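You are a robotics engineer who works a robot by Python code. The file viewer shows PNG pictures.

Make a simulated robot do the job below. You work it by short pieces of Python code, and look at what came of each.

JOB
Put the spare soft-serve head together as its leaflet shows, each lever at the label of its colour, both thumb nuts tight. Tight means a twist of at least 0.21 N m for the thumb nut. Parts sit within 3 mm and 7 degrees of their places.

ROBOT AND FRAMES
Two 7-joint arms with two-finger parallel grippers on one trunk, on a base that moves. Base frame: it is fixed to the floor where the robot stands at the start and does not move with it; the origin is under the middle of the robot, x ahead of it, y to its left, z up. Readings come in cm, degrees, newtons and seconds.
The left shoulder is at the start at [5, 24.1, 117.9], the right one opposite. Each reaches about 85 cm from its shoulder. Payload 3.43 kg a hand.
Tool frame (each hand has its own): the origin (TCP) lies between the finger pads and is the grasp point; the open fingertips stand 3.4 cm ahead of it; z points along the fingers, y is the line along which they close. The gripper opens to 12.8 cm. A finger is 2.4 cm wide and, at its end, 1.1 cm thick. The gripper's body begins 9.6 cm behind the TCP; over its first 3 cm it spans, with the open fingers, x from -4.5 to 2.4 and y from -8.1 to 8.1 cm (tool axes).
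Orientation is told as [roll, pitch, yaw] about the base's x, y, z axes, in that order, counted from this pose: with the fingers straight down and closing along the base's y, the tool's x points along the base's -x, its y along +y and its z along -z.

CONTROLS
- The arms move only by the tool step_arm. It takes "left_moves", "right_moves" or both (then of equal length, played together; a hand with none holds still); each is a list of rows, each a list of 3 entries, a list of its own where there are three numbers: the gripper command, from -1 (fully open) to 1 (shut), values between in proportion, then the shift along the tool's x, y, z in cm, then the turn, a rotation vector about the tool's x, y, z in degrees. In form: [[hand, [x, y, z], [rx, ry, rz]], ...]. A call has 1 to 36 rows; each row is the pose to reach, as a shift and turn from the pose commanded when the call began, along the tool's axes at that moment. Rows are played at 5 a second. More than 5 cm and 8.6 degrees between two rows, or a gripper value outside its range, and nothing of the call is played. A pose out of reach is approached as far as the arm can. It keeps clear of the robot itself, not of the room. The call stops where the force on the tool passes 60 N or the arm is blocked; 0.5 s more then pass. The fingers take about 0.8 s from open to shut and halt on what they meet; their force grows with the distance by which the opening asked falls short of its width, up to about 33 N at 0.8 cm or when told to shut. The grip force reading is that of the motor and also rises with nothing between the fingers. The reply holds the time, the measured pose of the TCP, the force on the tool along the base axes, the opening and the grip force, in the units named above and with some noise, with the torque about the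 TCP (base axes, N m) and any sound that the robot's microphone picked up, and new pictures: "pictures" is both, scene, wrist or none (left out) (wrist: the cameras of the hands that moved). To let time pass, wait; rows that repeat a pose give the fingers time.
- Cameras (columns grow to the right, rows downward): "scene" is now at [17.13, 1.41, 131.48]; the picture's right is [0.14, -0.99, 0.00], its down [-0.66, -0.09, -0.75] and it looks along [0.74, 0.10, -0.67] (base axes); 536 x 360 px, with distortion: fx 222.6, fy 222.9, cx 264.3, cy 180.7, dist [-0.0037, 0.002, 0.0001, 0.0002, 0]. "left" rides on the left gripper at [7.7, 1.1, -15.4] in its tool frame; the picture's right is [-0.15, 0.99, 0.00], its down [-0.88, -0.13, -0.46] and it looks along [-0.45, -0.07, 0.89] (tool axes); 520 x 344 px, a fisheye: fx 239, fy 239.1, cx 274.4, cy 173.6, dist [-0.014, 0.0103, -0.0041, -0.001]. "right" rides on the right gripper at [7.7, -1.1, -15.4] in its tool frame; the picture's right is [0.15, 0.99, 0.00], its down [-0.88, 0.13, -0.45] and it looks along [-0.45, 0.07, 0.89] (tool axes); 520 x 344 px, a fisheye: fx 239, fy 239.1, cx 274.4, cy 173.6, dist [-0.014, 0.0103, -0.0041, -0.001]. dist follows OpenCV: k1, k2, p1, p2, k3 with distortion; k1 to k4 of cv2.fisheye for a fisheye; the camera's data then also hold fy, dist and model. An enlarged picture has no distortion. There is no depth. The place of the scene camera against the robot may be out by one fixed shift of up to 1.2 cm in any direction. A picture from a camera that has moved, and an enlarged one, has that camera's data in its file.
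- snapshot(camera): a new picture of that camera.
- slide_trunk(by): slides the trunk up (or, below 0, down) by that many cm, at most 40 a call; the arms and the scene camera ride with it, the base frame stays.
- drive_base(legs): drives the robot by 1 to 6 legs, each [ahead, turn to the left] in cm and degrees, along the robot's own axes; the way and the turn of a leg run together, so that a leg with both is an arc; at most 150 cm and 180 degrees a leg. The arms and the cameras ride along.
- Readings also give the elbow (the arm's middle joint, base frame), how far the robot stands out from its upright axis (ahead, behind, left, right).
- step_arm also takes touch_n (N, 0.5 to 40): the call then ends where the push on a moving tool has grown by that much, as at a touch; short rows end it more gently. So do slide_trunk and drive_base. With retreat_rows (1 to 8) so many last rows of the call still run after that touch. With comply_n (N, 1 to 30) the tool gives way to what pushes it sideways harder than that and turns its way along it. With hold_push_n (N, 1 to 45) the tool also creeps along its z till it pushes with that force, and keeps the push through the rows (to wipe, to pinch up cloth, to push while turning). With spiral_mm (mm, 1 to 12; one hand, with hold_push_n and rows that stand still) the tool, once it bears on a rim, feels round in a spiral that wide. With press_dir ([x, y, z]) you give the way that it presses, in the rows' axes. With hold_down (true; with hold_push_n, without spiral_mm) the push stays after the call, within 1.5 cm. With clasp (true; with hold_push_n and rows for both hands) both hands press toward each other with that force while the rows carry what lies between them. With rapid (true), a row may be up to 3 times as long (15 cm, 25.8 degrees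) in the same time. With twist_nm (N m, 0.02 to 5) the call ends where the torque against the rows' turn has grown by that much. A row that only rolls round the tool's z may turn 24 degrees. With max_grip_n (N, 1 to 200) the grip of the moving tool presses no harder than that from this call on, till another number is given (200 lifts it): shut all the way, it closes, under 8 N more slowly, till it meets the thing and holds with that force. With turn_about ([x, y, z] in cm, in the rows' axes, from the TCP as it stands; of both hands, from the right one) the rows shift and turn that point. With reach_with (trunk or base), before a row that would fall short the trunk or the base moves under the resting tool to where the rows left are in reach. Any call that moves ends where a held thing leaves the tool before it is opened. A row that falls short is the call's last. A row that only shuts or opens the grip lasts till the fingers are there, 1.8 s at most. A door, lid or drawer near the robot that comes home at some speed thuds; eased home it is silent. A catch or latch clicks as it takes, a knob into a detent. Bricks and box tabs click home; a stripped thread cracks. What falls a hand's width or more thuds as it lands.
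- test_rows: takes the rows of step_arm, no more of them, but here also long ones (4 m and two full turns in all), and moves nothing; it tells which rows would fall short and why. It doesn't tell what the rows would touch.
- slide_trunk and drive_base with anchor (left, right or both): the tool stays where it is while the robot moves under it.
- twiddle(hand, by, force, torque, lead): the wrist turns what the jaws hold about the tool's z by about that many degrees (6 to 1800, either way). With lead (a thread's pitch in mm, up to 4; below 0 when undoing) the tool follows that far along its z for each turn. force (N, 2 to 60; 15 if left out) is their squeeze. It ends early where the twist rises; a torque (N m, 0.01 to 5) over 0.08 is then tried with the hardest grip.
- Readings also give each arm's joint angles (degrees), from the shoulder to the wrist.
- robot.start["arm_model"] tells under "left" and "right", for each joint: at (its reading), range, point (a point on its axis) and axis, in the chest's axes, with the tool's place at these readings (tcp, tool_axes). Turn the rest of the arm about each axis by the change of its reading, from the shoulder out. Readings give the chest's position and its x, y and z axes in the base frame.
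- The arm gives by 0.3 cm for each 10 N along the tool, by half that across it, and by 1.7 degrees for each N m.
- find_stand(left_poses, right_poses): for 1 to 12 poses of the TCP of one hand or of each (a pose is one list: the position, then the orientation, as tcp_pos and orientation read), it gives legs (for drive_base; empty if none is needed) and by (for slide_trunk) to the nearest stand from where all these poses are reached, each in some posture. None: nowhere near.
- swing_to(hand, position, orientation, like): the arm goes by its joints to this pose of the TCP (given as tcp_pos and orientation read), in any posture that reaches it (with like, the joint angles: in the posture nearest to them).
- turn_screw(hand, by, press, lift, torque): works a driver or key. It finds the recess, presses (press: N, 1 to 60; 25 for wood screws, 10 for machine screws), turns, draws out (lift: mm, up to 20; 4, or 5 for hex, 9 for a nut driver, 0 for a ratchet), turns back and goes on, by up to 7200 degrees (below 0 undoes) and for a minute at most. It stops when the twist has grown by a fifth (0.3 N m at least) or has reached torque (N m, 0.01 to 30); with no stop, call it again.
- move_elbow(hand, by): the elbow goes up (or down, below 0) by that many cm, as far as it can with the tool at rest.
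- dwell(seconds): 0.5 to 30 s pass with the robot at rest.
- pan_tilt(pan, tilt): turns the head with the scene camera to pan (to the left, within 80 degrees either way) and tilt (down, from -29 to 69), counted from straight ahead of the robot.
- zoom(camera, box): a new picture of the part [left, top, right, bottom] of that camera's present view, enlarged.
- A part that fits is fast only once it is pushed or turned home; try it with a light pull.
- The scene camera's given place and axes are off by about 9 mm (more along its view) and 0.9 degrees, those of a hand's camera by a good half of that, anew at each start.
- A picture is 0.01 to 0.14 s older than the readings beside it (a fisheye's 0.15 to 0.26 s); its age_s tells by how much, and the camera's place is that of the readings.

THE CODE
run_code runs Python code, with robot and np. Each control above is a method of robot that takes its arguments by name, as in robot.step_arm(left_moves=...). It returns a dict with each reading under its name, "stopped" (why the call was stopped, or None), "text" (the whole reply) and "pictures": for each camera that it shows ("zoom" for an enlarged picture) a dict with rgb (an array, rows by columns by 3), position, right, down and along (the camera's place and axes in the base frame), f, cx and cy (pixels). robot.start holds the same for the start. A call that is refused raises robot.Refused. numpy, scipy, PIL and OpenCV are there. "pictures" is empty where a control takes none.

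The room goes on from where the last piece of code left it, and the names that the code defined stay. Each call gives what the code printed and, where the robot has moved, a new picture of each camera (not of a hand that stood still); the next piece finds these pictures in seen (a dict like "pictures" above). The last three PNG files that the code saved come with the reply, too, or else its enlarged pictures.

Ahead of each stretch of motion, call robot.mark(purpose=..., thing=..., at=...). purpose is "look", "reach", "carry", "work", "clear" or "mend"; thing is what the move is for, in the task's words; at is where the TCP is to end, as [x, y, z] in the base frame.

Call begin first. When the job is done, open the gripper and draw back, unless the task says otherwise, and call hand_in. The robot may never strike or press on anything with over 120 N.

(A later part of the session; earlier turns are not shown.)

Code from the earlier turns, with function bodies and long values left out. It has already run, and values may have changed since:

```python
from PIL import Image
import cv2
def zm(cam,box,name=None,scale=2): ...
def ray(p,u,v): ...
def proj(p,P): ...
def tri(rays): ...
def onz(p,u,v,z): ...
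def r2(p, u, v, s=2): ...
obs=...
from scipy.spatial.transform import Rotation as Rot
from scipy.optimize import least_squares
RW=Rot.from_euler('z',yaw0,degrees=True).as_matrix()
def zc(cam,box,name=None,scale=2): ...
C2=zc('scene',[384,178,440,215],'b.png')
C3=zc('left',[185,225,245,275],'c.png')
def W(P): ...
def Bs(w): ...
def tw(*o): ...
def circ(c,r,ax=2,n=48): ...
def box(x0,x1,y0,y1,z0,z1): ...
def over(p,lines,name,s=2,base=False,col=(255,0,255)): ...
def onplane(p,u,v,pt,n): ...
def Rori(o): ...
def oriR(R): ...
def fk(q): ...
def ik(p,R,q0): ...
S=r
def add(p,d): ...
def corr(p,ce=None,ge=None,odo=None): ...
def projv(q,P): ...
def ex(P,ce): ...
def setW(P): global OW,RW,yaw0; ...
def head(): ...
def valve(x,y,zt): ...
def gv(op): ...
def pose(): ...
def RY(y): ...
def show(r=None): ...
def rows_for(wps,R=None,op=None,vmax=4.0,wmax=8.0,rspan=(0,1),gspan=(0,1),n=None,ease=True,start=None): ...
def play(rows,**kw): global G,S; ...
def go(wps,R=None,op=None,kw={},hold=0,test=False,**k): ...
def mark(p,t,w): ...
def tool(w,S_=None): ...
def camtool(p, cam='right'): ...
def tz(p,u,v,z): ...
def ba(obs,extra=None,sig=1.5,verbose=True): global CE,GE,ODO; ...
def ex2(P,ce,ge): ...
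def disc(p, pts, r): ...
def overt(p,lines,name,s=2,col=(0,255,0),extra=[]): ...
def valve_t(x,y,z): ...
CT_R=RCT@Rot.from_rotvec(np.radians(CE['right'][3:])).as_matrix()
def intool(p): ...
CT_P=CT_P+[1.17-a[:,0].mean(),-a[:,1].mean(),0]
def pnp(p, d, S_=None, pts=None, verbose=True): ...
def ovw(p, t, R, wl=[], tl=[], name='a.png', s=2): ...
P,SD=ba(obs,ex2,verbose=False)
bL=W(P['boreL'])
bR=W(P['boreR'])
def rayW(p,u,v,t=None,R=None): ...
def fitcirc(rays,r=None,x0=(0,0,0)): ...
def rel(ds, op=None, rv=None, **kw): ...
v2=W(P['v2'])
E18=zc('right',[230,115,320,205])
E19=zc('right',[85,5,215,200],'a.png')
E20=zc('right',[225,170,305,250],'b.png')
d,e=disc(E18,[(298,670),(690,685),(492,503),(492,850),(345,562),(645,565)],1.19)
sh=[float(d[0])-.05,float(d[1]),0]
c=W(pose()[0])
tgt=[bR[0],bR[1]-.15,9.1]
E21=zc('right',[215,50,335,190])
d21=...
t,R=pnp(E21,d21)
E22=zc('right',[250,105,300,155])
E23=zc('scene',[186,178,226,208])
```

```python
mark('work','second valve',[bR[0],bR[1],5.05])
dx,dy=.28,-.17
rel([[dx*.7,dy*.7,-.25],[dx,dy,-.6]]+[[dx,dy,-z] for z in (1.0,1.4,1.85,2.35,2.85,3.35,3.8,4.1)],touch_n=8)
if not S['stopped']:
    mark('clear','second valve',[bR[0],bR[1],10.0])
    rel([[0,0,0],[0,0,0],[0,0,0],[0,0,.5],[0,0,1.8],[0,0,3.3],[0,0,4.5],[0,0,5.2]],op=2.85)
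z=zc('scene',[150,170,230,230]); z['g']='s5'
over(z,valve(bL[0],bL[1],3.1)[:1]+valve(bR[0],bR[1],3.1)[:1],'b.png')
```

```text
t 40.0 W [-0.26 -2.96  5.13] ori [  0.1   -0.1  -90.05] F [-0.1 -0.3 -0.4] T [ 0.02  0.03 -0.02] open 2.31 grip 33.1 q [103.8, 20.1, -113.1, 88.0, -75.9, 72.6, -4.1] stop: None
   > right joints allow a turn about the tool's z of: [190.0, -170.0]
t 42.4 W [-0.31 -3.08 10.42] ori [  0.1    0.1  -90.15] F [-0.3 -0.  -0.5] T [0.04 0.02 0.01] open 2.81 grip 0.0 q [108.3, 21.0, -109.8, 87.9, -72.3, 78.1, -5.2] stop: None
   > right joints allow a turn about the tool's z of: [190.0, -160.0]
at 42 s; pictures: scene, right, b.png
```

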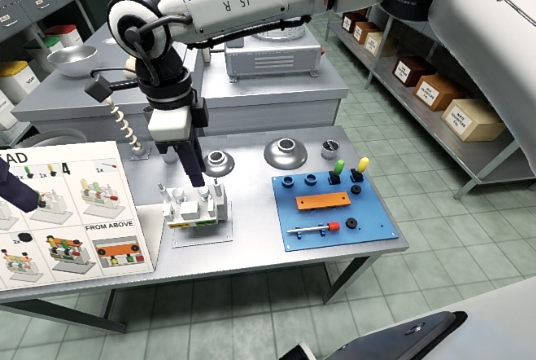

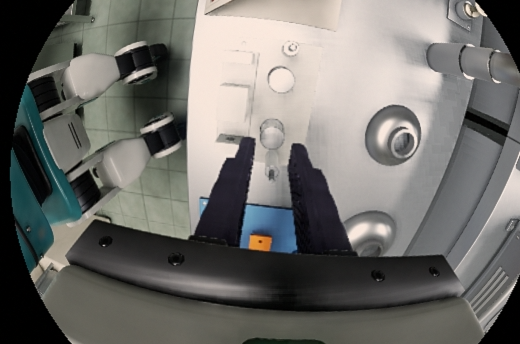

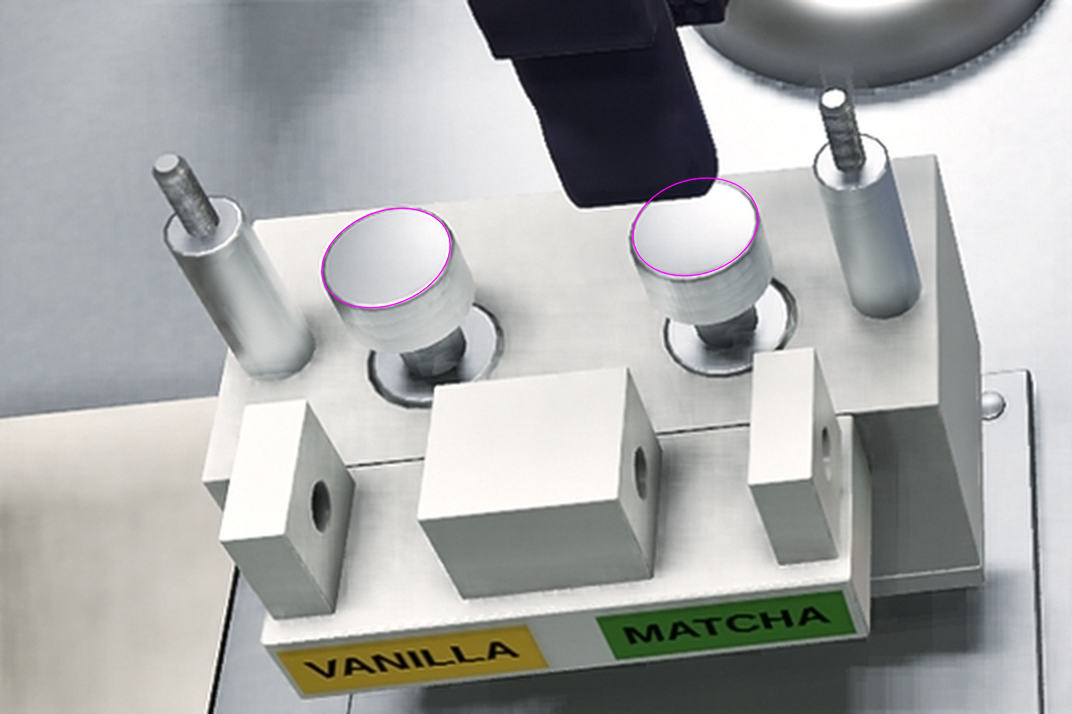

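```python
add(E19,dict(tFL=(368,253),barL=(829,596),barR=(844,984),barFL=(746,523),barBL=(910,548),barFR=(785,1014),nutF=(616,941),pintip=(433,242)))
add(E20,dict(green=(323,945),gFLt=(257,306),gBLt=(543,341),gFRt=(238,497),ghole=(411,247),gtabL=(781,325),gtabR=(759,431),tBR=(640,1052)))
obs['tBR']=obs['tBR'][:-1]
add(C2,dict(gFLt=(155,404),gFRt=(283,429),gBLt=(137,308),ghole=(117,401),gtabL=(118,280),gFLb=(92,507),yFLt=(631,499),yFRt=(767,525),yBLt=(607,397),yFLb=(557,600),ytabL=(566,367),ytabR=(647,379),yhole=(582,495)))
add(C3,dict(gFLt=(615,461),gFRt=(523,489),gBLt=(680,553),ghole=(663,455),gtabL=(724,577),gtabR=(678,593),gFLb=(647,362),yFLt=(284,567),yFRt=(191,592),yBLt=(343,650),yFLb=(326,463),ytabL=(398,672),ytabR=(354,688),yhole=(331,557)))
add(E20,dict(ytabL=(668,922),ytabR=(651,1006)))
add(E21,d21)
P,SD=ba(obs,ex2); setW(P)
for k in P:
    if k[0] in 'gy' or k in('tFL','pintip','nutF','nutB','barL','barR','holeR','holeM','holeL','midFRb','rFRb','lFRb'): print(k,W(P[k]).round(2))
```

```text
{'scene': array([-0.08,  0.01,  1.14, -0.22, -0.39,  0.  ]), 'left': array([ 0.14, -0.6 ,  0.06,  0.27, -0.19,  0.42]), 'right': array([ 0.09,  0.12,  0.52, -0.09,  0.13,  0.22])} sd right [0.05 0.06 0.12 0.07 0.08 0.11] odo [-0.14 -0.22  0.04] rms 0.62
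{'l0': [-0.0, 0.01, 0.0, 0.01, -0.04, 0.06], 'l1': [0.01, -0.04, 0.0, 0.02, 0.02, -0.02], 'r0': [0.02, 0.03, 0.02, 0.02, 0.04, -0.01], 'r1': [-0.02, -0.0, 0.09, 0.03, -0.01, -0.04], 'r2': [0.04, 0.07, 0.05, -0.09, 0.06, 0.01], 'r3': [-0.05, -0.03, -0.01, 0.01, -0.02, -0.0], 'r4': [0.01, -0.04, 0.09, 0.01, 0.01, 0.06], 'r5': [-0.04, 0.04, -0.11, -0.01, -0.04, 0.01], 'r6': [0.01, -0.03, 0.02, -0.02, -0.01, -0.01], 'r7': [0.02, -0.03, -0.23, 0.02, -0.0, 0.0], 's0': [0.02, 0.12, -0.14, 0.02, -0.11, 0.03], 's1': [0.05, -0.09, 0.04, -0.06, -0.03, -0.01], 's2': [-0.01, -0.0, -0.04, 0.01, 0.02, -0.01], 's4': [-0.03, -0.02, 0.08, 0.0, 0.03, -0.02], 's5': [-0.03, -0.0, 0.07, 0.01, 0.05, 0.01]}
outlier rFRt s0 [ 5.4 -0.2]
outlier gBLt l0 [-2.4 -4.3]
outlier ytabL l0 [5.6 0.4]
yaw0 12.979739794368436 OW [62.10411272 30.4480366  86.9740569 ]
midFRb [-6.01 -1.68  0.11]
rFRb [-6.   -5.    0.08]
holeR [-4.62 -5.05  1.55]
holeM [-4.63 -1.72  1.5 ]
holeL [-4.64  3.9   1.53]
green [  8.24 -38.77  -1.6 ]
yellow [  8.19 -45.77  -1.62]
barL [  0.68 -26.91  -8.25]
barR [  0.7  -38.58  -8.26]
nutB [  3.73 -43.62  -8.61]
nutF [ -6.64 -38.27  -8.63]
tFL [-10.38 -21.16 -10.22]
pintip [ -7.36 -21.1   -8.19]
lFRb [-6.02  3.96  0.12]
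gFLt [  7.05 -37.81  -7.65]
gBLt [  9.42 -37.79  -7.63]
gFRt [  7.05 -39.74  -7.65]
ghole [  8.24 -37.77  -8.82]
gtabL [ 11.54 -38.18  -8.96]
gtabR [ 11.52 -39.22  -8.84]
gFLb [  7.02 -37.75 -10.12]
yFLt [  7.29 -45.    -7.84]
yFRt [  7.09 -46.84  -7.67]
yBLt [  9.47 -44.95  -7.69]
yFLb [  7.19 -44.88 -10.28]
ytabL [ 11.59 -45.26  -9.02]
ytabR [ 11.6 -46.4  -9. ]
yhole [  8.11 -44.77  -8.71]
at 42 s; pictures: none, as the robot has not moved
```

```python
bL=W(P['boreL']); bR=W(P['boreR'])
ly=W(P['yellow']); tgt=[ly[0],ly[1],ly[2]-4.2+3.4]
mark('reach','yellow lever',tgt)
go([[1.0,-10,11.8],[6.5,-34,9.0],[ly[0],ly[1],3.2],tgt],RY(-90),4.0,vmax=4.4,gspan=(0.1,.4))
def lever(x,y,zb,sgn=1):
    # in work axes, base at zb
    return box(x-1.2,x+1.2,y-1,y+1,zb,zb+2.6)+box(x+1.2,x+3.45,y-.55,y+.55,zb+.15,zb+1.35)+[circ([x,y,zb+8.63],.66),circ([x,y,zb+8.0],1.1),circ([x,y+1,zb+1.42],.45,1),circ([x,y-1,zb+1.42],.45,1)]
RT90=RW.T@RY(-90)
def lever_t(x,y,zb,a=0):
    Ra=Rot.from_euler('z',a,degrees=True).as_matrix()
    return [np.array(L)@Ra.T@RT90+[x,y,zb] for L in lever(0,0,0)]
S8=S; E24=zc('right',[235,105,335,205]); E24['g']='r8'; overt(E24,lever_t(0,0,7.83),'a.png')
```

```text
t 46.1 W [  8.3  -45.6   -2.69] ori [ -0.1    0.   -89.98] F [0.3 0.  0.6] T [ 0.01 -0.01 -0.01] open 3.99 grip 0.0 q [101.8, 79.3, -122.3, 91.0, -88.0, 69.4, -56.7] stop: None
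   > right joints allow a turn about the tool's z of: [220.0, -110.0]
at 46 s; pictures: scene, right, a.png
```

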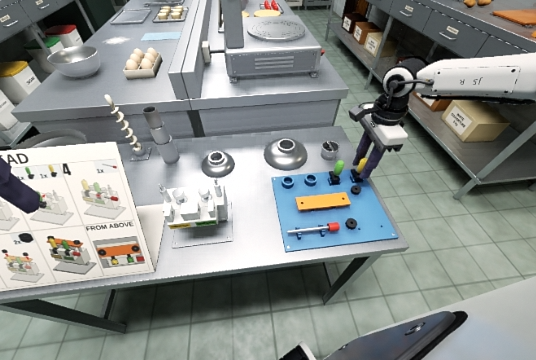

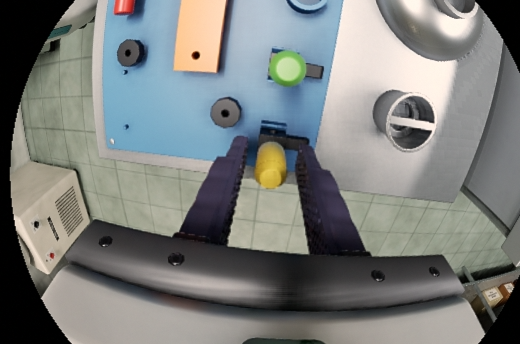

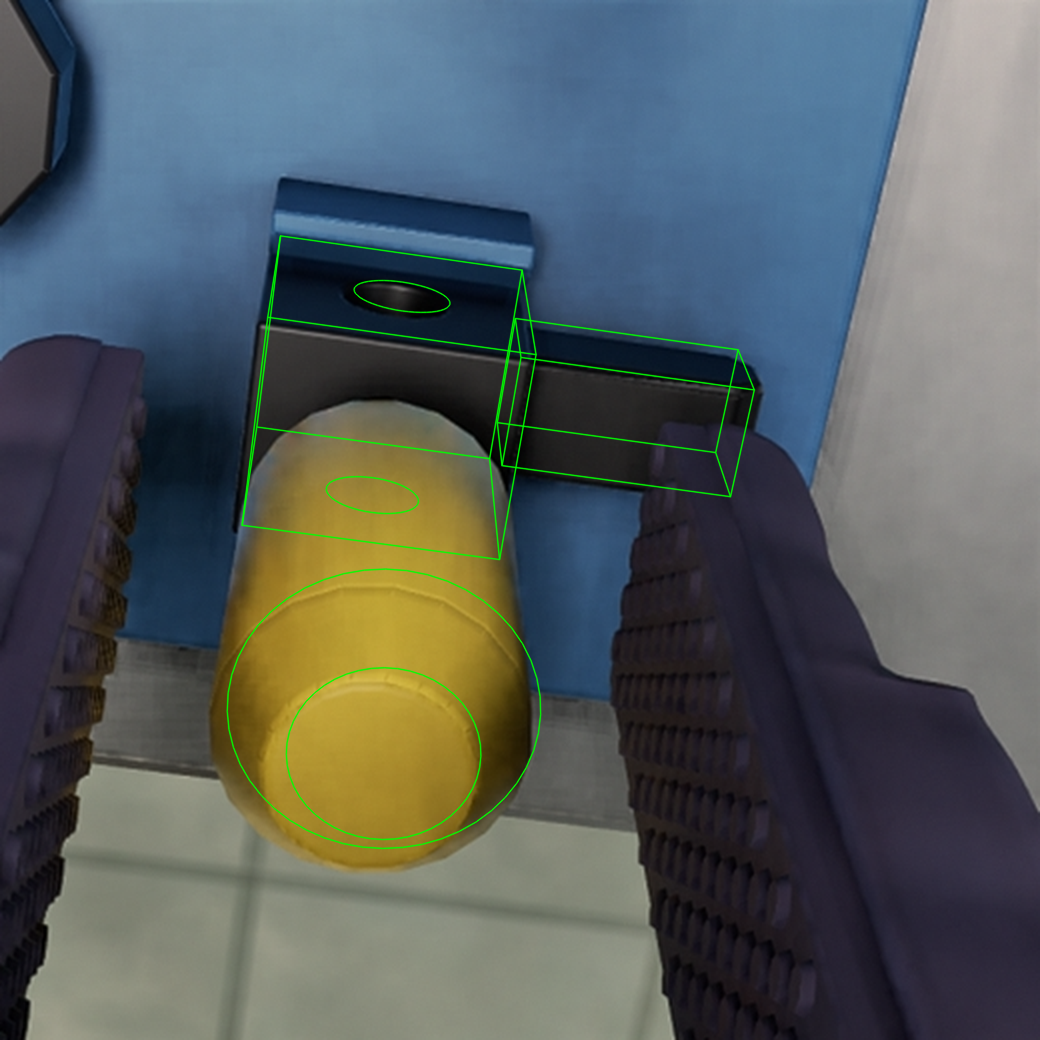

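```python
E25=zc('right',[195,15,335,140],'b.png'); E25['g']='r8'
mark('reach','yellow lever',tgt)
sh=[-.03,-.08,0]
play([[gv(3.0),sh,[0,0,0]],[gv(2.4),sh,[0,0,0]],[1,sh,[0,0,0]],[1,sh,[0,0,0]],[1,sh,[0,0,0]]])
c=W(pose()[0]); tgt=[-8.2,2.82,8.7]
mark('carry','yellow lever',tgt)
go([c+[0,0,3.0],[3.5,-42,7.0],[-5,-20,12],[-8.1,-2,12.4],[-8.2,2.82,10.8],tgt],RY(-90),vmax=3.8)
S9=S; E26=zc('right',[230,80,370,220]); E26['g']='r9'
overt(E26,lever_t(0,0,7.6),'a.png',extra=head())
E27=zc('scene',[150,185,220,240],'c.png'); E27['g']='s9'
```

```text
t 47.6 W [  8.23 -45.8   -2.71] ori [ -0.1    0.   -89.98] F [0.1 0.2 0. ] T [-0.02 -0.01  0.03] open 2.06 grip 32.9 q [101.7, 79.5, -122.2, 91.0, -88.1, 69.4, -56.8] stop: None
   > right joints allow a turn about the tool's z of: [220.0, -110.0]
t 52.4 W [-8.29  2.91  8.64] ori [ -0.1    0.   -89.98] F [0.3 0.2 0.2] T [ 0.01 -0.01  0.01] open 2.06 grip 33.1 q [104.1, 10.7, -104.9, 90.6, -75.9, 78.0, 9.2] stop: None
   > right joints allow a turn about the tool's z of: [190.0, -180.0]
at 52 s; pictures: scene, right, b.png, a.png, c.png
```

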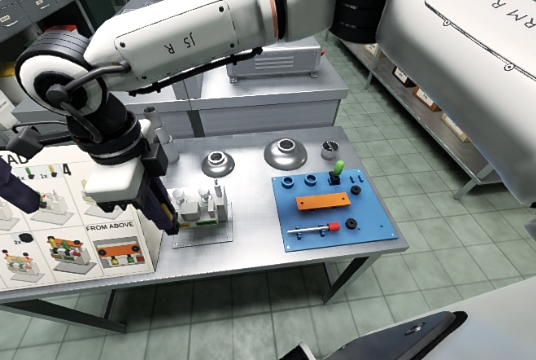

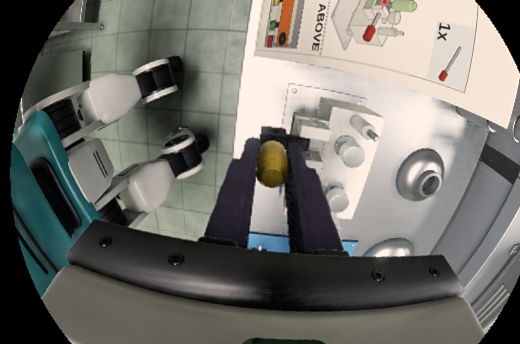

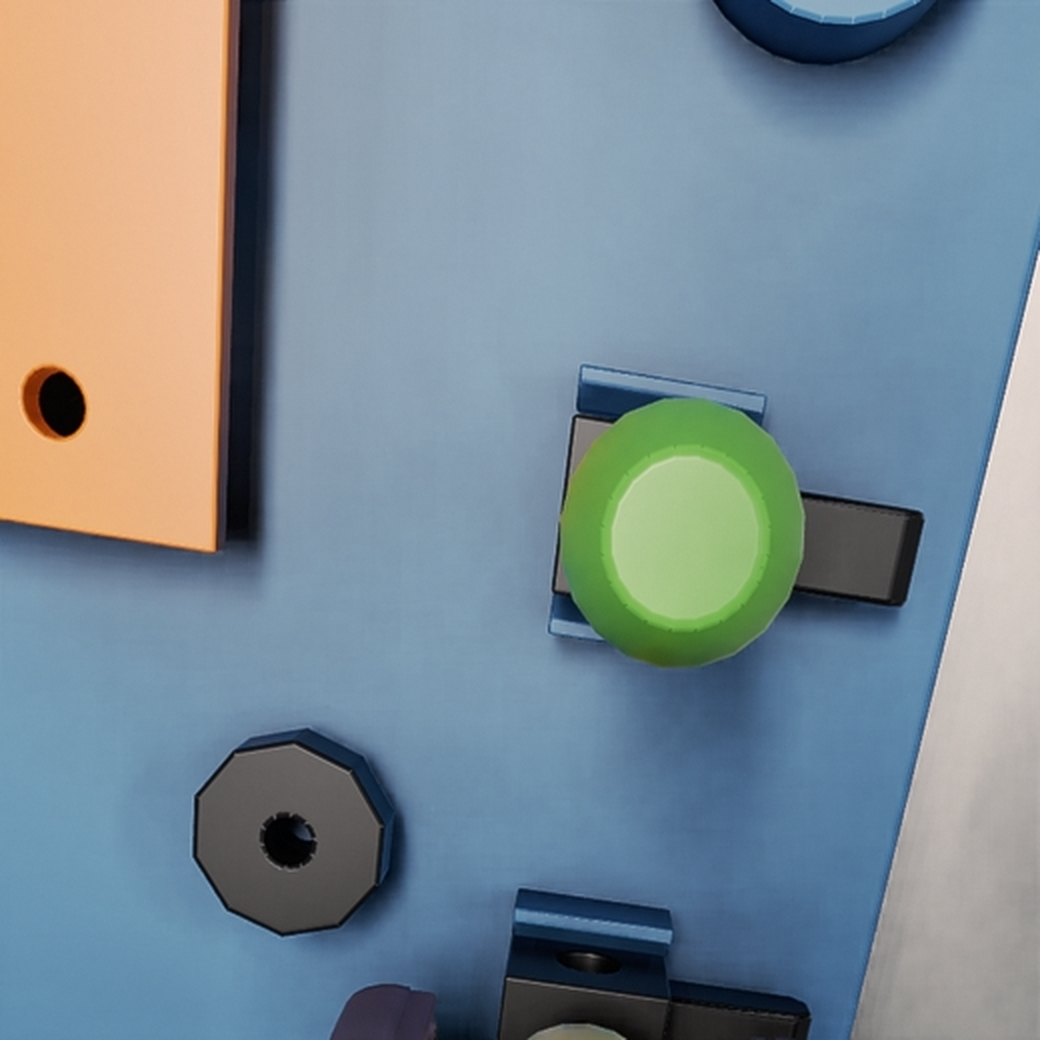

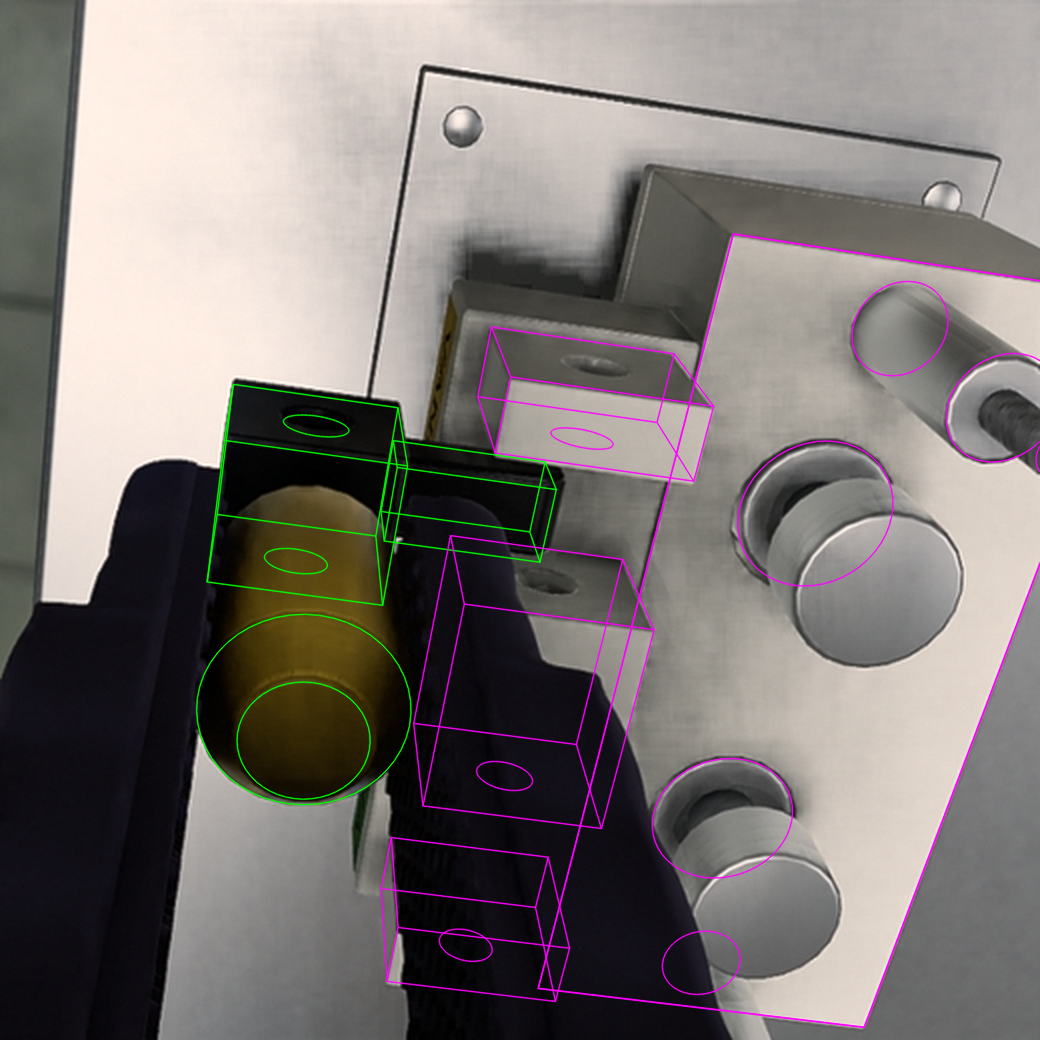

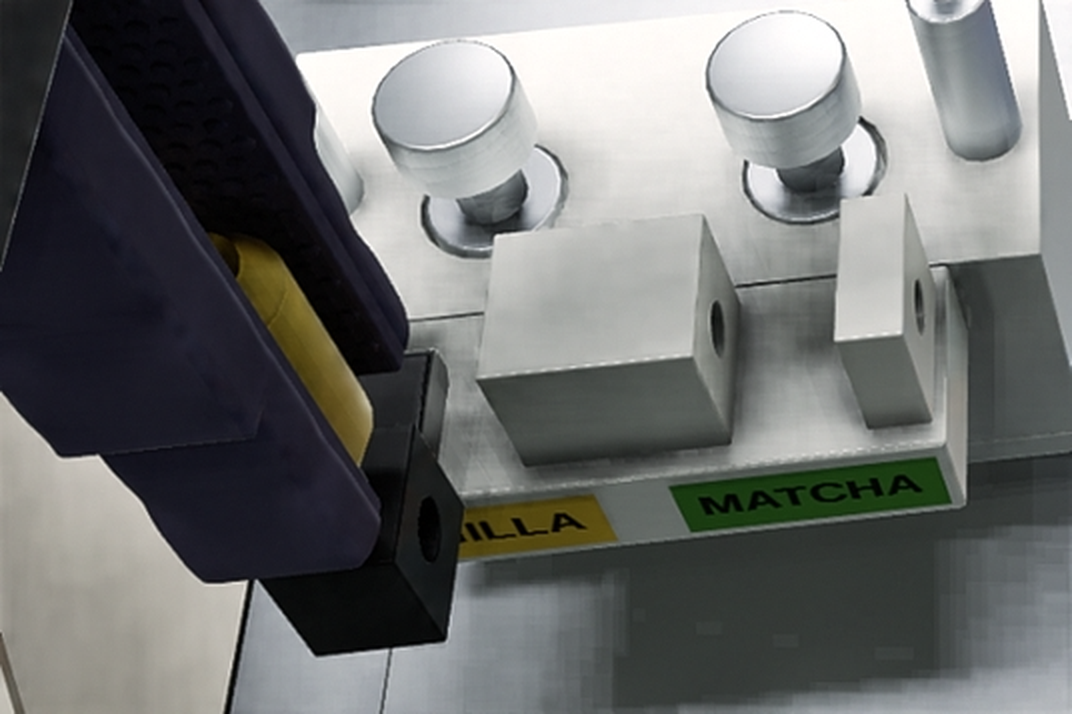

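```python
def camW(p,d,verbose=True,pts=None):
    # any picture: camera in W, refined on known head/tray points
    q=corr(dict(p,g=None)); t0=W(q['position']); R_0=RW.T@np.array([q['right'],q['down'],q['along']]).T
    X=np.array([(pts[k] if pts and k in pts else W(P[k])) for k in d]); uv=np.array(list(d.values()),float)
    def un(x):
        o=dict(p); o['position']=t0+x[:3]; o['right'],o['down'],o['along']=(Rot.from_rotvec(np.radians(x[3:])).as_matrix()@R_0).T; return o
    f=lambda x: np.r_[(((projv(un(x),X)+.5)*2-.5-uv)/1.5).ravel(),x[:3]/.18,x[3:]/.15]
    s=least_squares(f,np.zeros(6),loss='soft_l1',f_scale=2)
    if verbose: print(p['cam'],'dx',s.x.round(2),'res',np.hypot(*(s.fun[:-6].reshape(-1,2)*1.5).T).round(0).tolist())
    return un(s.x)
def samecam(q,p):
    o=dict(p); [o.__setitem__(k,q[k]) for k in ('position','right','down','along')]; return o
def toolW(q):
    Rc=np.array([q['right'],q['down'],q['along']]).T; R=Rc@CT_R.T; return q['position']-R@CT_P,R
def fitobj(views,t0,sig_r=2.0):
    # views: list of (camW, [(model point, (u,v))])
    def f(x):
        R=Rot.from_rotvec(np.radians(x[3:])).as_matrix(); r=[]
        for q,L in views: r.append((((projv(q,np.array([a for a,_ in L],float)@R.T+x[:3])+.5)*2-.5-np.array([b for _,b in L]))/2).ravel())
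        return np.r_[np.concatenate(r),x[3:]/sig_r]
    s=least_squares(f,np.r_[t0,0,0,0],loss='soft_l1',f_scale=2); print('obj',s.x.round(2),'res',np.hypot(*(s.fun[:-3].reshape(-1,2)*2).T).round(0).tolist()); return s.x
def ov(q,lines,name,lines2=[],s=2,gain=1.0):
    im=Image.fromarray(q['rgb']).resize((q['rgb'].shape[1]*s,q['rgb'].shape[0]*s),Image.LANCZOS); im=(255*(np.array(im)/255.)**(1/gain)).astype(np.uint8)
    for LL,cc in ((lines,(255,0,255)),(lines2,(0,255,0))):
        for L in LL:
            pts=(projv(q,np.array(L,float))+.5)*s-.5; cv2.polylines(im,[np.round(pts*16).astype(np.int32)],False,cc,1,cv2.LINE_AA,4)
    Image.fromarray(im).save(name)
def place(lines,x): R=Rot.from_rotvec(np.radians(x[3:])).as_matrix(); return [np.array(L)@R.T+x[:3] for L in lines]
qh=camW(E26,dict(bsFL=(462,126),bodyFL=(732,235),lFLt=(512,378),lBLt=(713,407),lFRt=(496,453),lBRt=(694,481),midBLt=(654,631)))
qs=camW(E27,dict(midFLt=(476,378),midFRt=(693,357),midBRt=(703,213),midBLt=(494,235),midFRb=(731,443),midFLb=(525,466),rFRt=(901,335),rFLt=(835,341),rBRt=(906,195),rBLt=(841,200),rFRb=(931,420),bodyFR=(1039,254)))
x=fitobj([(qh,[((-1.2,1,0),(234,379)),((1.2,1,0),(398,403)),((0,1,1.42),(315,423))]),(qs,[((-1.2,1,0),(316,656)),((-1.2,-1,0),(446,641)),((-1.2,-1,2.6),(397,560)),((1.2,-1,2.6),(417,428)),((1.2,-1,0),(464,510)),((0,-1,1.42),(429,529))])],[-8.2,2.8,1])
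print(toolW(qh)[0].round(2))
ov(qh,[],'a.png',place(lever(0,0,0),x),gain=1.8); ov(qs,[],'b.png',place(lever(0,0,0),x),gain=1.8)
```

```text
right dx [-0.08  0.02  0.07  0.1  -0.13  0.01] res [2.0, 0.0, 1.0, 1.0, 2.0, 0.0, 1.0]
scene dx [-0.   -0.07  0.01 -0.01 -0.05  0.03] res [1.0, 0.0, 2.0, 1.0, 2.0, 2.0, 1.0, 1.0, 3.0, 0.0, 0.0, 0.0]
obj [-8.55  3.09  1.33  0.45 -0.39 -1.35] res [7.0, 2.0, 6.0, 3.0, 1.0, 3.0, 9.0, 9.0, 3.0]
[-8.46  2.91  8.69]
at 52 s; pictures: a.png, b.png
```

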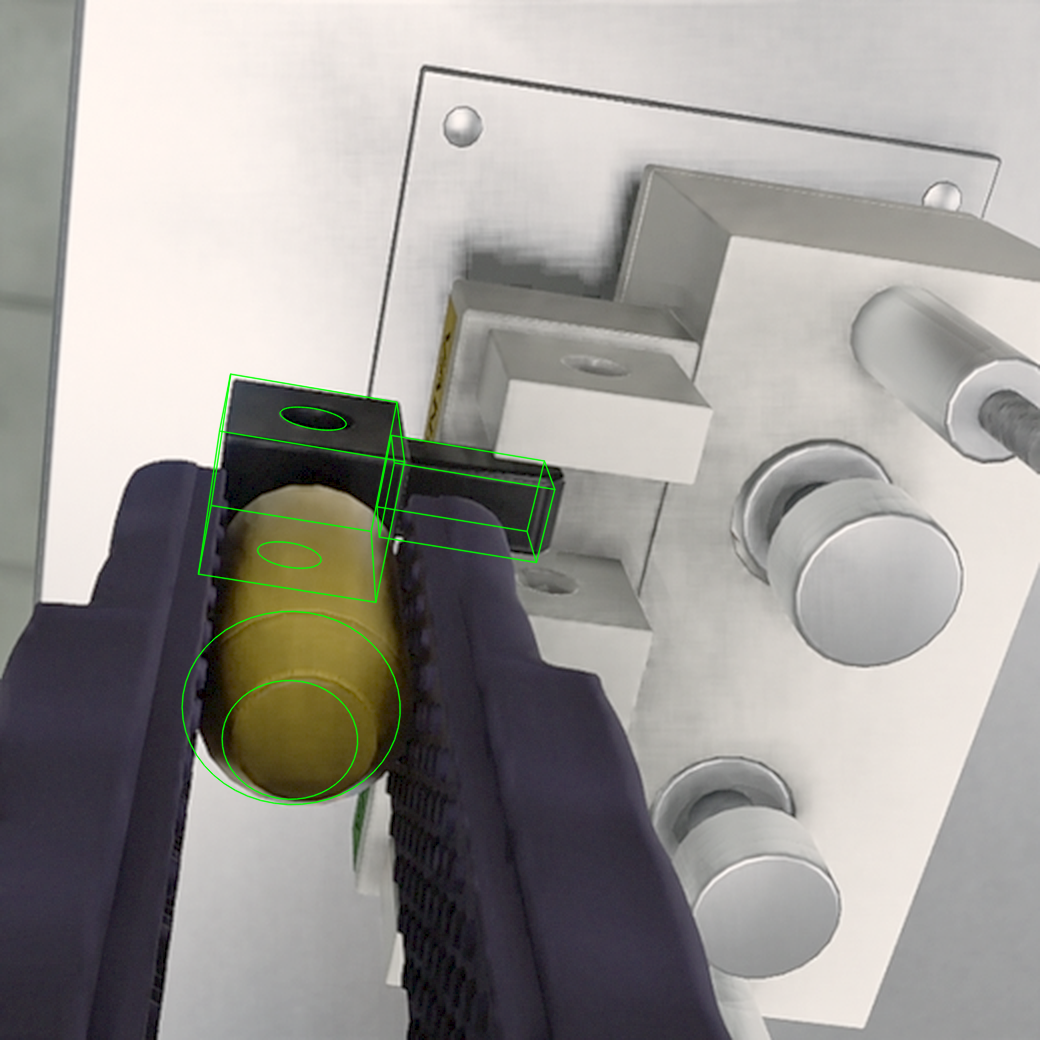

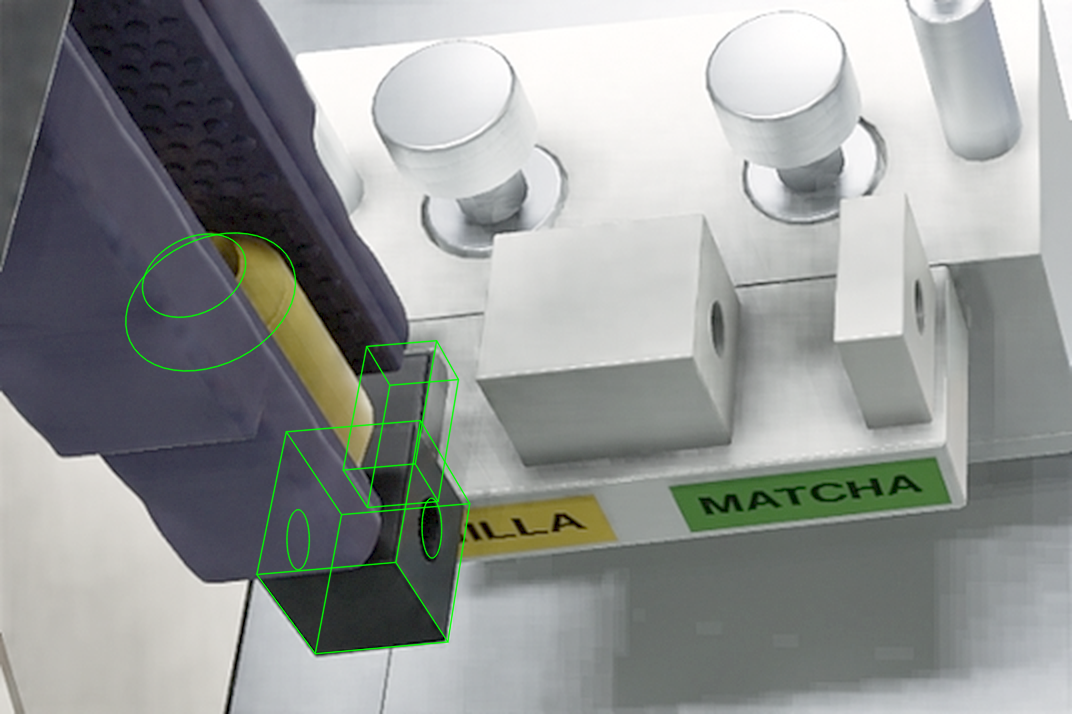

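```python
mark('work','yellow lever',[-7.3,2.7,7.9])
rel([[.15,-.1,-.25],[.5,-.2,-.6],[.85,-.2,-.8],[1.05,-.2,-.82]],touch_n=4)
E28=zc('right',[230,80,370,220]); E29=zc('scene',[150,185,220,240])
def show2(ph,ps,lines,gain=1.8):
    qh=corr(ph); qs=corr(ps)
    for q,n in ((qh,'a.png'),(qs,'b.png')):
        o=dict(q); o['position']=W(q['position']); o['right'],o['down'],o['along']=[RW.T@q[k] for k in ('right','down','along')]
        ov(o,lines,n,gain=gain)
show2(E28,E29,[])
```

```text
t 53.7 W [-7.2   2.61  7.93] ori [ -0.1    0.   -89.98] F [ 0.2 -0.5 -0.8] T [ 0.01  0.01 -0.01] open 2.06 grip 33.2 q [104.6, 11.0, -106.8, 89.4, -75.0, 76.6, 7.0] stop: None
   > right joints allow a turn about the tool's z of: [190.0, -180.0]
at 54 s; pictures: scene, right, a.png, b.png
```

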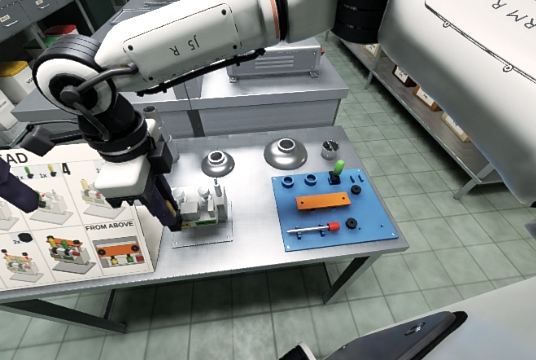

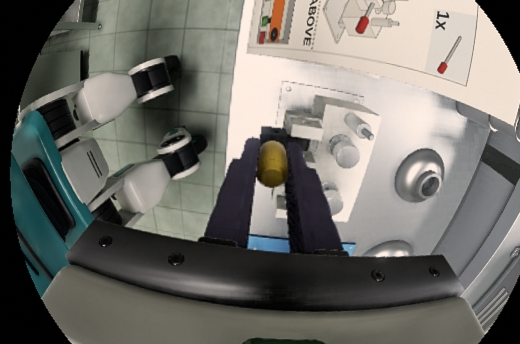

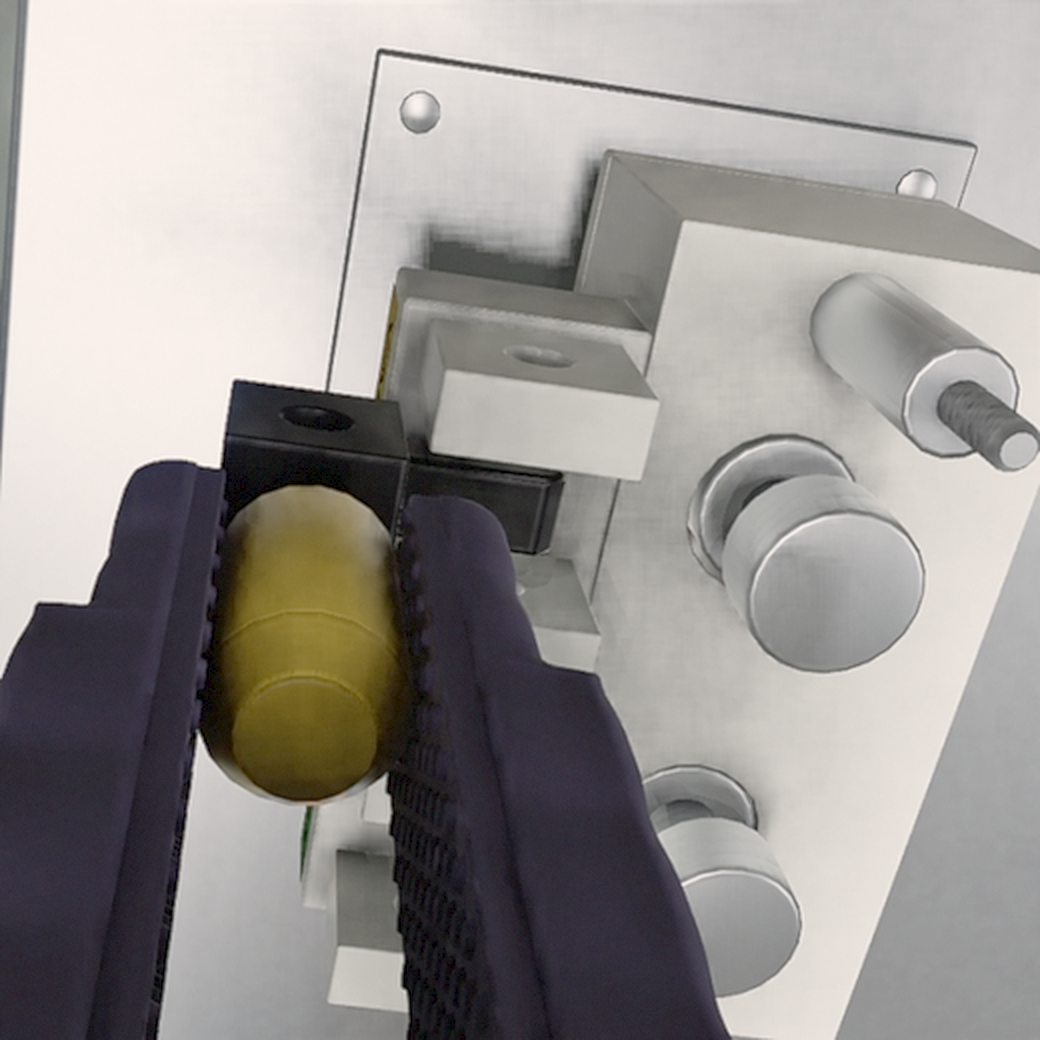

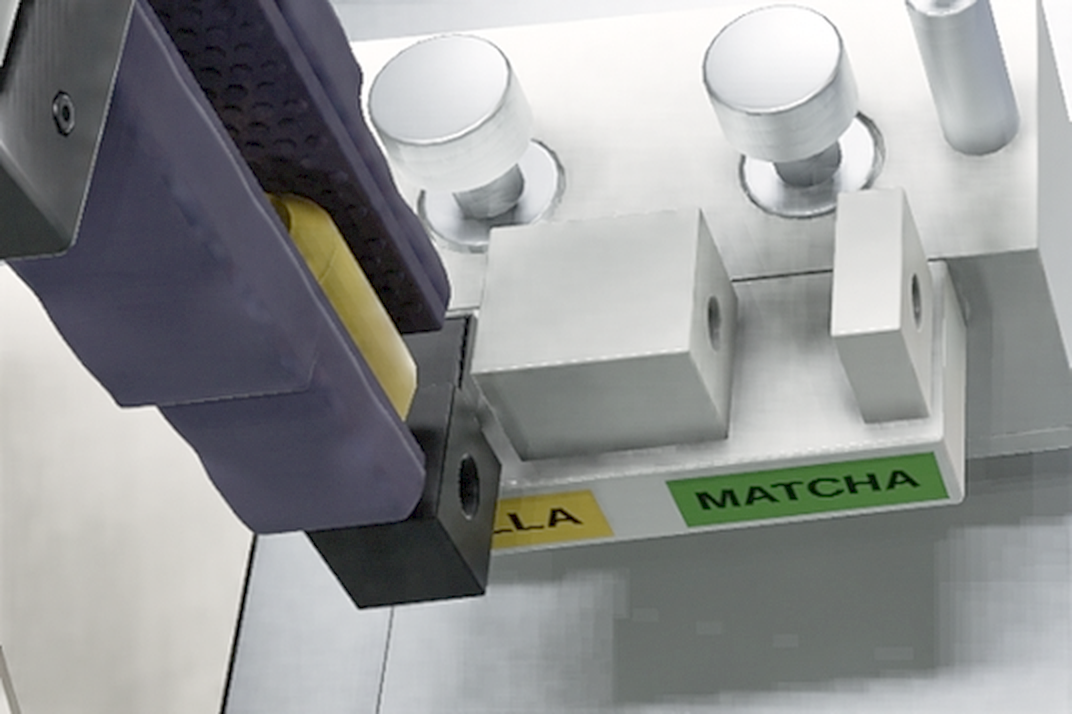

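```python
qh=camW(E28,dict(bsFL=(420,111),bodyFL=(682,221),lFLt=(444,371),lBLt=(659,402),lFRt=(430,451),lBRt=(641,480),midBLt=(601,634),shL=(960,402),studL=(1019,450)))
qs=camW(E29,dict(midFLt=(471,373),midFRt=(689,351),midBRt=(699,208),midBLt=(491,228),midFRb=(728,437),midFLb=(521,460),rFRt=(898,329),rFLt=(832,335),rBRt=(903,188),rBLt=(837,194),rFRb=(928,415),bodyFR=(1036,248)))
a=1.17
x=fitobj([(qh,[((-a,1,0),(234,379)),((a,1,0),(399,402)),((0,1,1.42),(315,418)),((0,0,8.63),(305,738))]),(qs,[((-a,1,0),(359,609)),((-a,-1,0),(484,594)),((-a,-1,2.6),(437,515)),((a,-1,2.6),(455,386)),((a,-1,0),(502,465)),((0,-1,1.42),(469,484))])],[-7.4,2.8,.3])
print(toolW(qh)[0].round(2))
def triW(*o): P_,e=tri([r2(*a) for a in o]); return P_.round(2),e
print(triW((qh,234,379),(qs,359,609)))
for k in ('lFRt','lBRt','lFRb','midFLt','midBLt','midFLb','midFRt','rFLt','rBLt'): print(k,W(P[k]).round(2))
```

```text
right dx [-0.21  0.09 -0.21  0.01  0.02 -0.09] res [1.0, 1.0, 1.0, 1.0, 0.0, 1.0, 1.0, 0.0, 1.0]
scene dx [-0.01 -0.09  0.13  0.   -0.06  0.02] res [1.0, 0.0, 1.0, 2.0, 2.0, 1.0, 1.0, 1.0, 2.0, 1.0, 0.0, 1.0]
obj [-7.47  2.85  0.4  -0.26  0.06  0.29] res [1.0, 1.0, 3.0, 0.0, 2.0, 3.0, 1.0, 3.0, 1.0, 2.0]
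[-7.45  2.68  7.68]
(array([-8.65,  3.84,  0.41]), [0.02, 0.02])
lFRt [-6.01  3.94  2.77]
lBRt [-3.25  3.96  2.79]
lFRb [-6.02  3.96  0.12]
midFLt [-6.01  1.68  2.79]
midBLt [-3.26  1.71  2.8 ]
midFLb [-6.01  1.69  0.09]
midFRt [-6.02 -1.7   2.78]
rFLt [-6.02 -3.95  2.77]
rBLt [-3.25 -3.94  2.79]
at 54 s; pictures: none, as the robot has not moved
```

```python
mark('work','yellow lever',[-4.62,2.65,7.45])
rel([[.3,-.03,-.1],[.7,-.03,-.17],[1.15,-.03,-.2],[1.6,-.03,-.2],[2.05,-.03,-.2],[2.5,-.03,-.2],[2.84,-.03,-.22]],touch_n=4)
E30=zc('right',[215,80,335,200]); E31=zc('scene',[150,180,220,235]); show2(E30,E31,[])
```

```text
t 54.8 W [-6.95  2.73  7.87] ori [ -0.3    0.   -89.88] F [-0.9  0.  -0.3] T [0.02 0.08 0.02] open 2.06 grip 32.9 q [104.2, 10.9, -106.7, 88.6, -74.9, 76.8, 6.3] stop: stopped in row 3 (right hand): the force on the tool changed by as much as was asked; the commanded pose now lies on the row's line, as far along as the tool got
   > right joints allow a turn about the tool's z of: [190.0, -180.0]
   > stopped in row 3 (right hand): the force on the tool changed by as much as was asked; the commanded pose now lies on the row's line, as far along as the tool got
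at 55 s; pictures: scene, a.png, b.png
```

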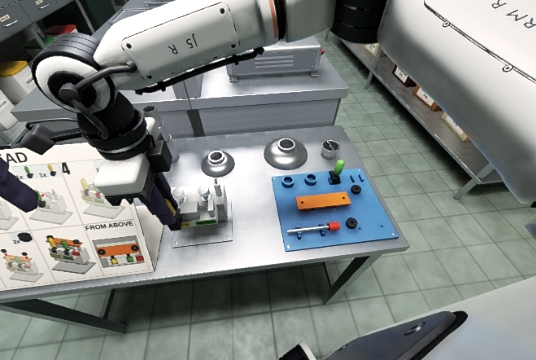

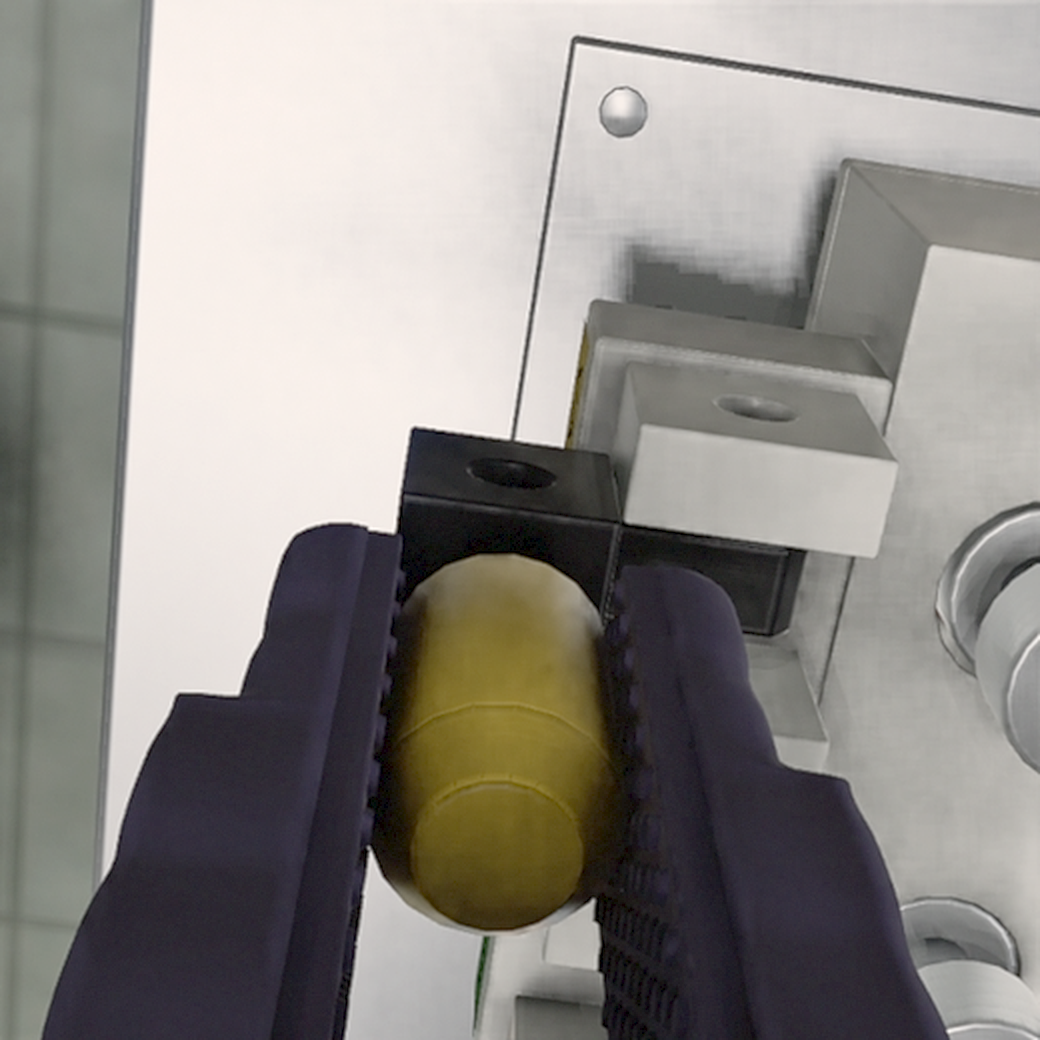

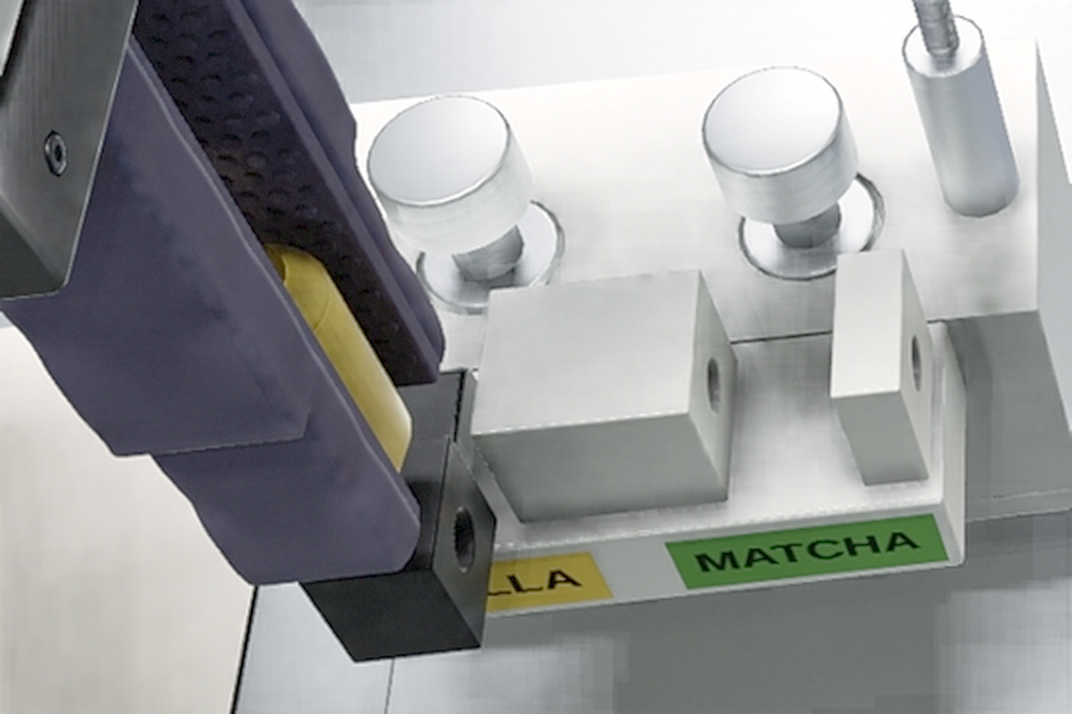

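```python
qh=camW(E30,dict(bsFL=(623,111),bodyFL=(930,246),lFLt=(638,425),lBLt=(898,463),lFRt=(623,522),lBRt=(876,557),midBLt=(829,741)))
qs=camW(E31,dict(midFLt=(470,434),midFRt=(688,413),midBRt=(699,269),midBLt=(490,290),midFRb=(727,499),midFLb=(520,522),rFRt=(898,390),rFLt=(831,396),rBRt=(902,249),rBLt=(837,255),rFRb=(927,477),bodyFR=(1036,310)))
x=fitobj([(qh,[((-a,1,0),(412,427)),((a,1,0),(611,455)),((0,1,1.42),(511,473)),((0,0,8.63),(497,853)),((-a,1,2.6),(403,493)),((a,1,2.6),(618,522))]),(qs,[((-a,1,0),(354,662)),((-a,-1,0),(479,648)),((a,-1,2.6),(450,437)),((a,-1,0),(496,517)),((0,-1,1.42),(463,538))])],[-7.4,2.8,.3])
print(toolW(qh)[0].round(2))
```

```text
right dx [-0.05  0.16 -0.24 -0.02  0.08 -0.02] res [1.0, 1.0, 3.0, 0.0, 1.0, 1.0, 2.0]
scene dx [-0.03 -0.08  0.02 -0.01 -0.04  0.03] res [1.0, 1.0, 1.0, 1.0, 2.0, 1.0, 1.0, 1.0, 1.0, 0.0, 1.0, 0.0]
obj [-7.25  2.95  0.33 -0.58  0.37 -0.09] res [2.0, 3.0, 1.0, 1.0, 2.0, 2.0, 1.0, 3.0, 3.0, 3.0, 1.0]
[-7.18  2.77  7.56]
at 55 s; pictures: none, as the robot has not moved
```

```python
mark('work','yellow lever',[-4.62,2.6,7.45])
dy=-.17
rel([[-.03,dy*.7,-.03],[0,dy,-.06],[.25,dy,-.1],[.6,dy,-.1],[1.0,dy,-.1],[1.45,dy,-.1],[1.9,dy,-.1],[2.3,dy,-.1],[2.6,dy,-.12]],touch_n=4)
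E30=zc('right',[215,80,335,200]); E31=zc('scene',[150,180,220,235]); show2(E30,E31,[])
```

```text
t 57.0 W [-4.27  2.4   7.67] ori [  0.1   -0.2  -89.88] F [ 0.5 -0.9 -0.8] T [-0.01  0.03 -0.03] open 2.06 grip 33.5 q [103.4, 11.5, -107.1, 84.6, -75.4, 77.4, 2.1] stop: None
   > right joints allow a turn about the tool's z of: [190.0, -170.0]
at 57 s; pictures: scene, right, a.png, b.png
```

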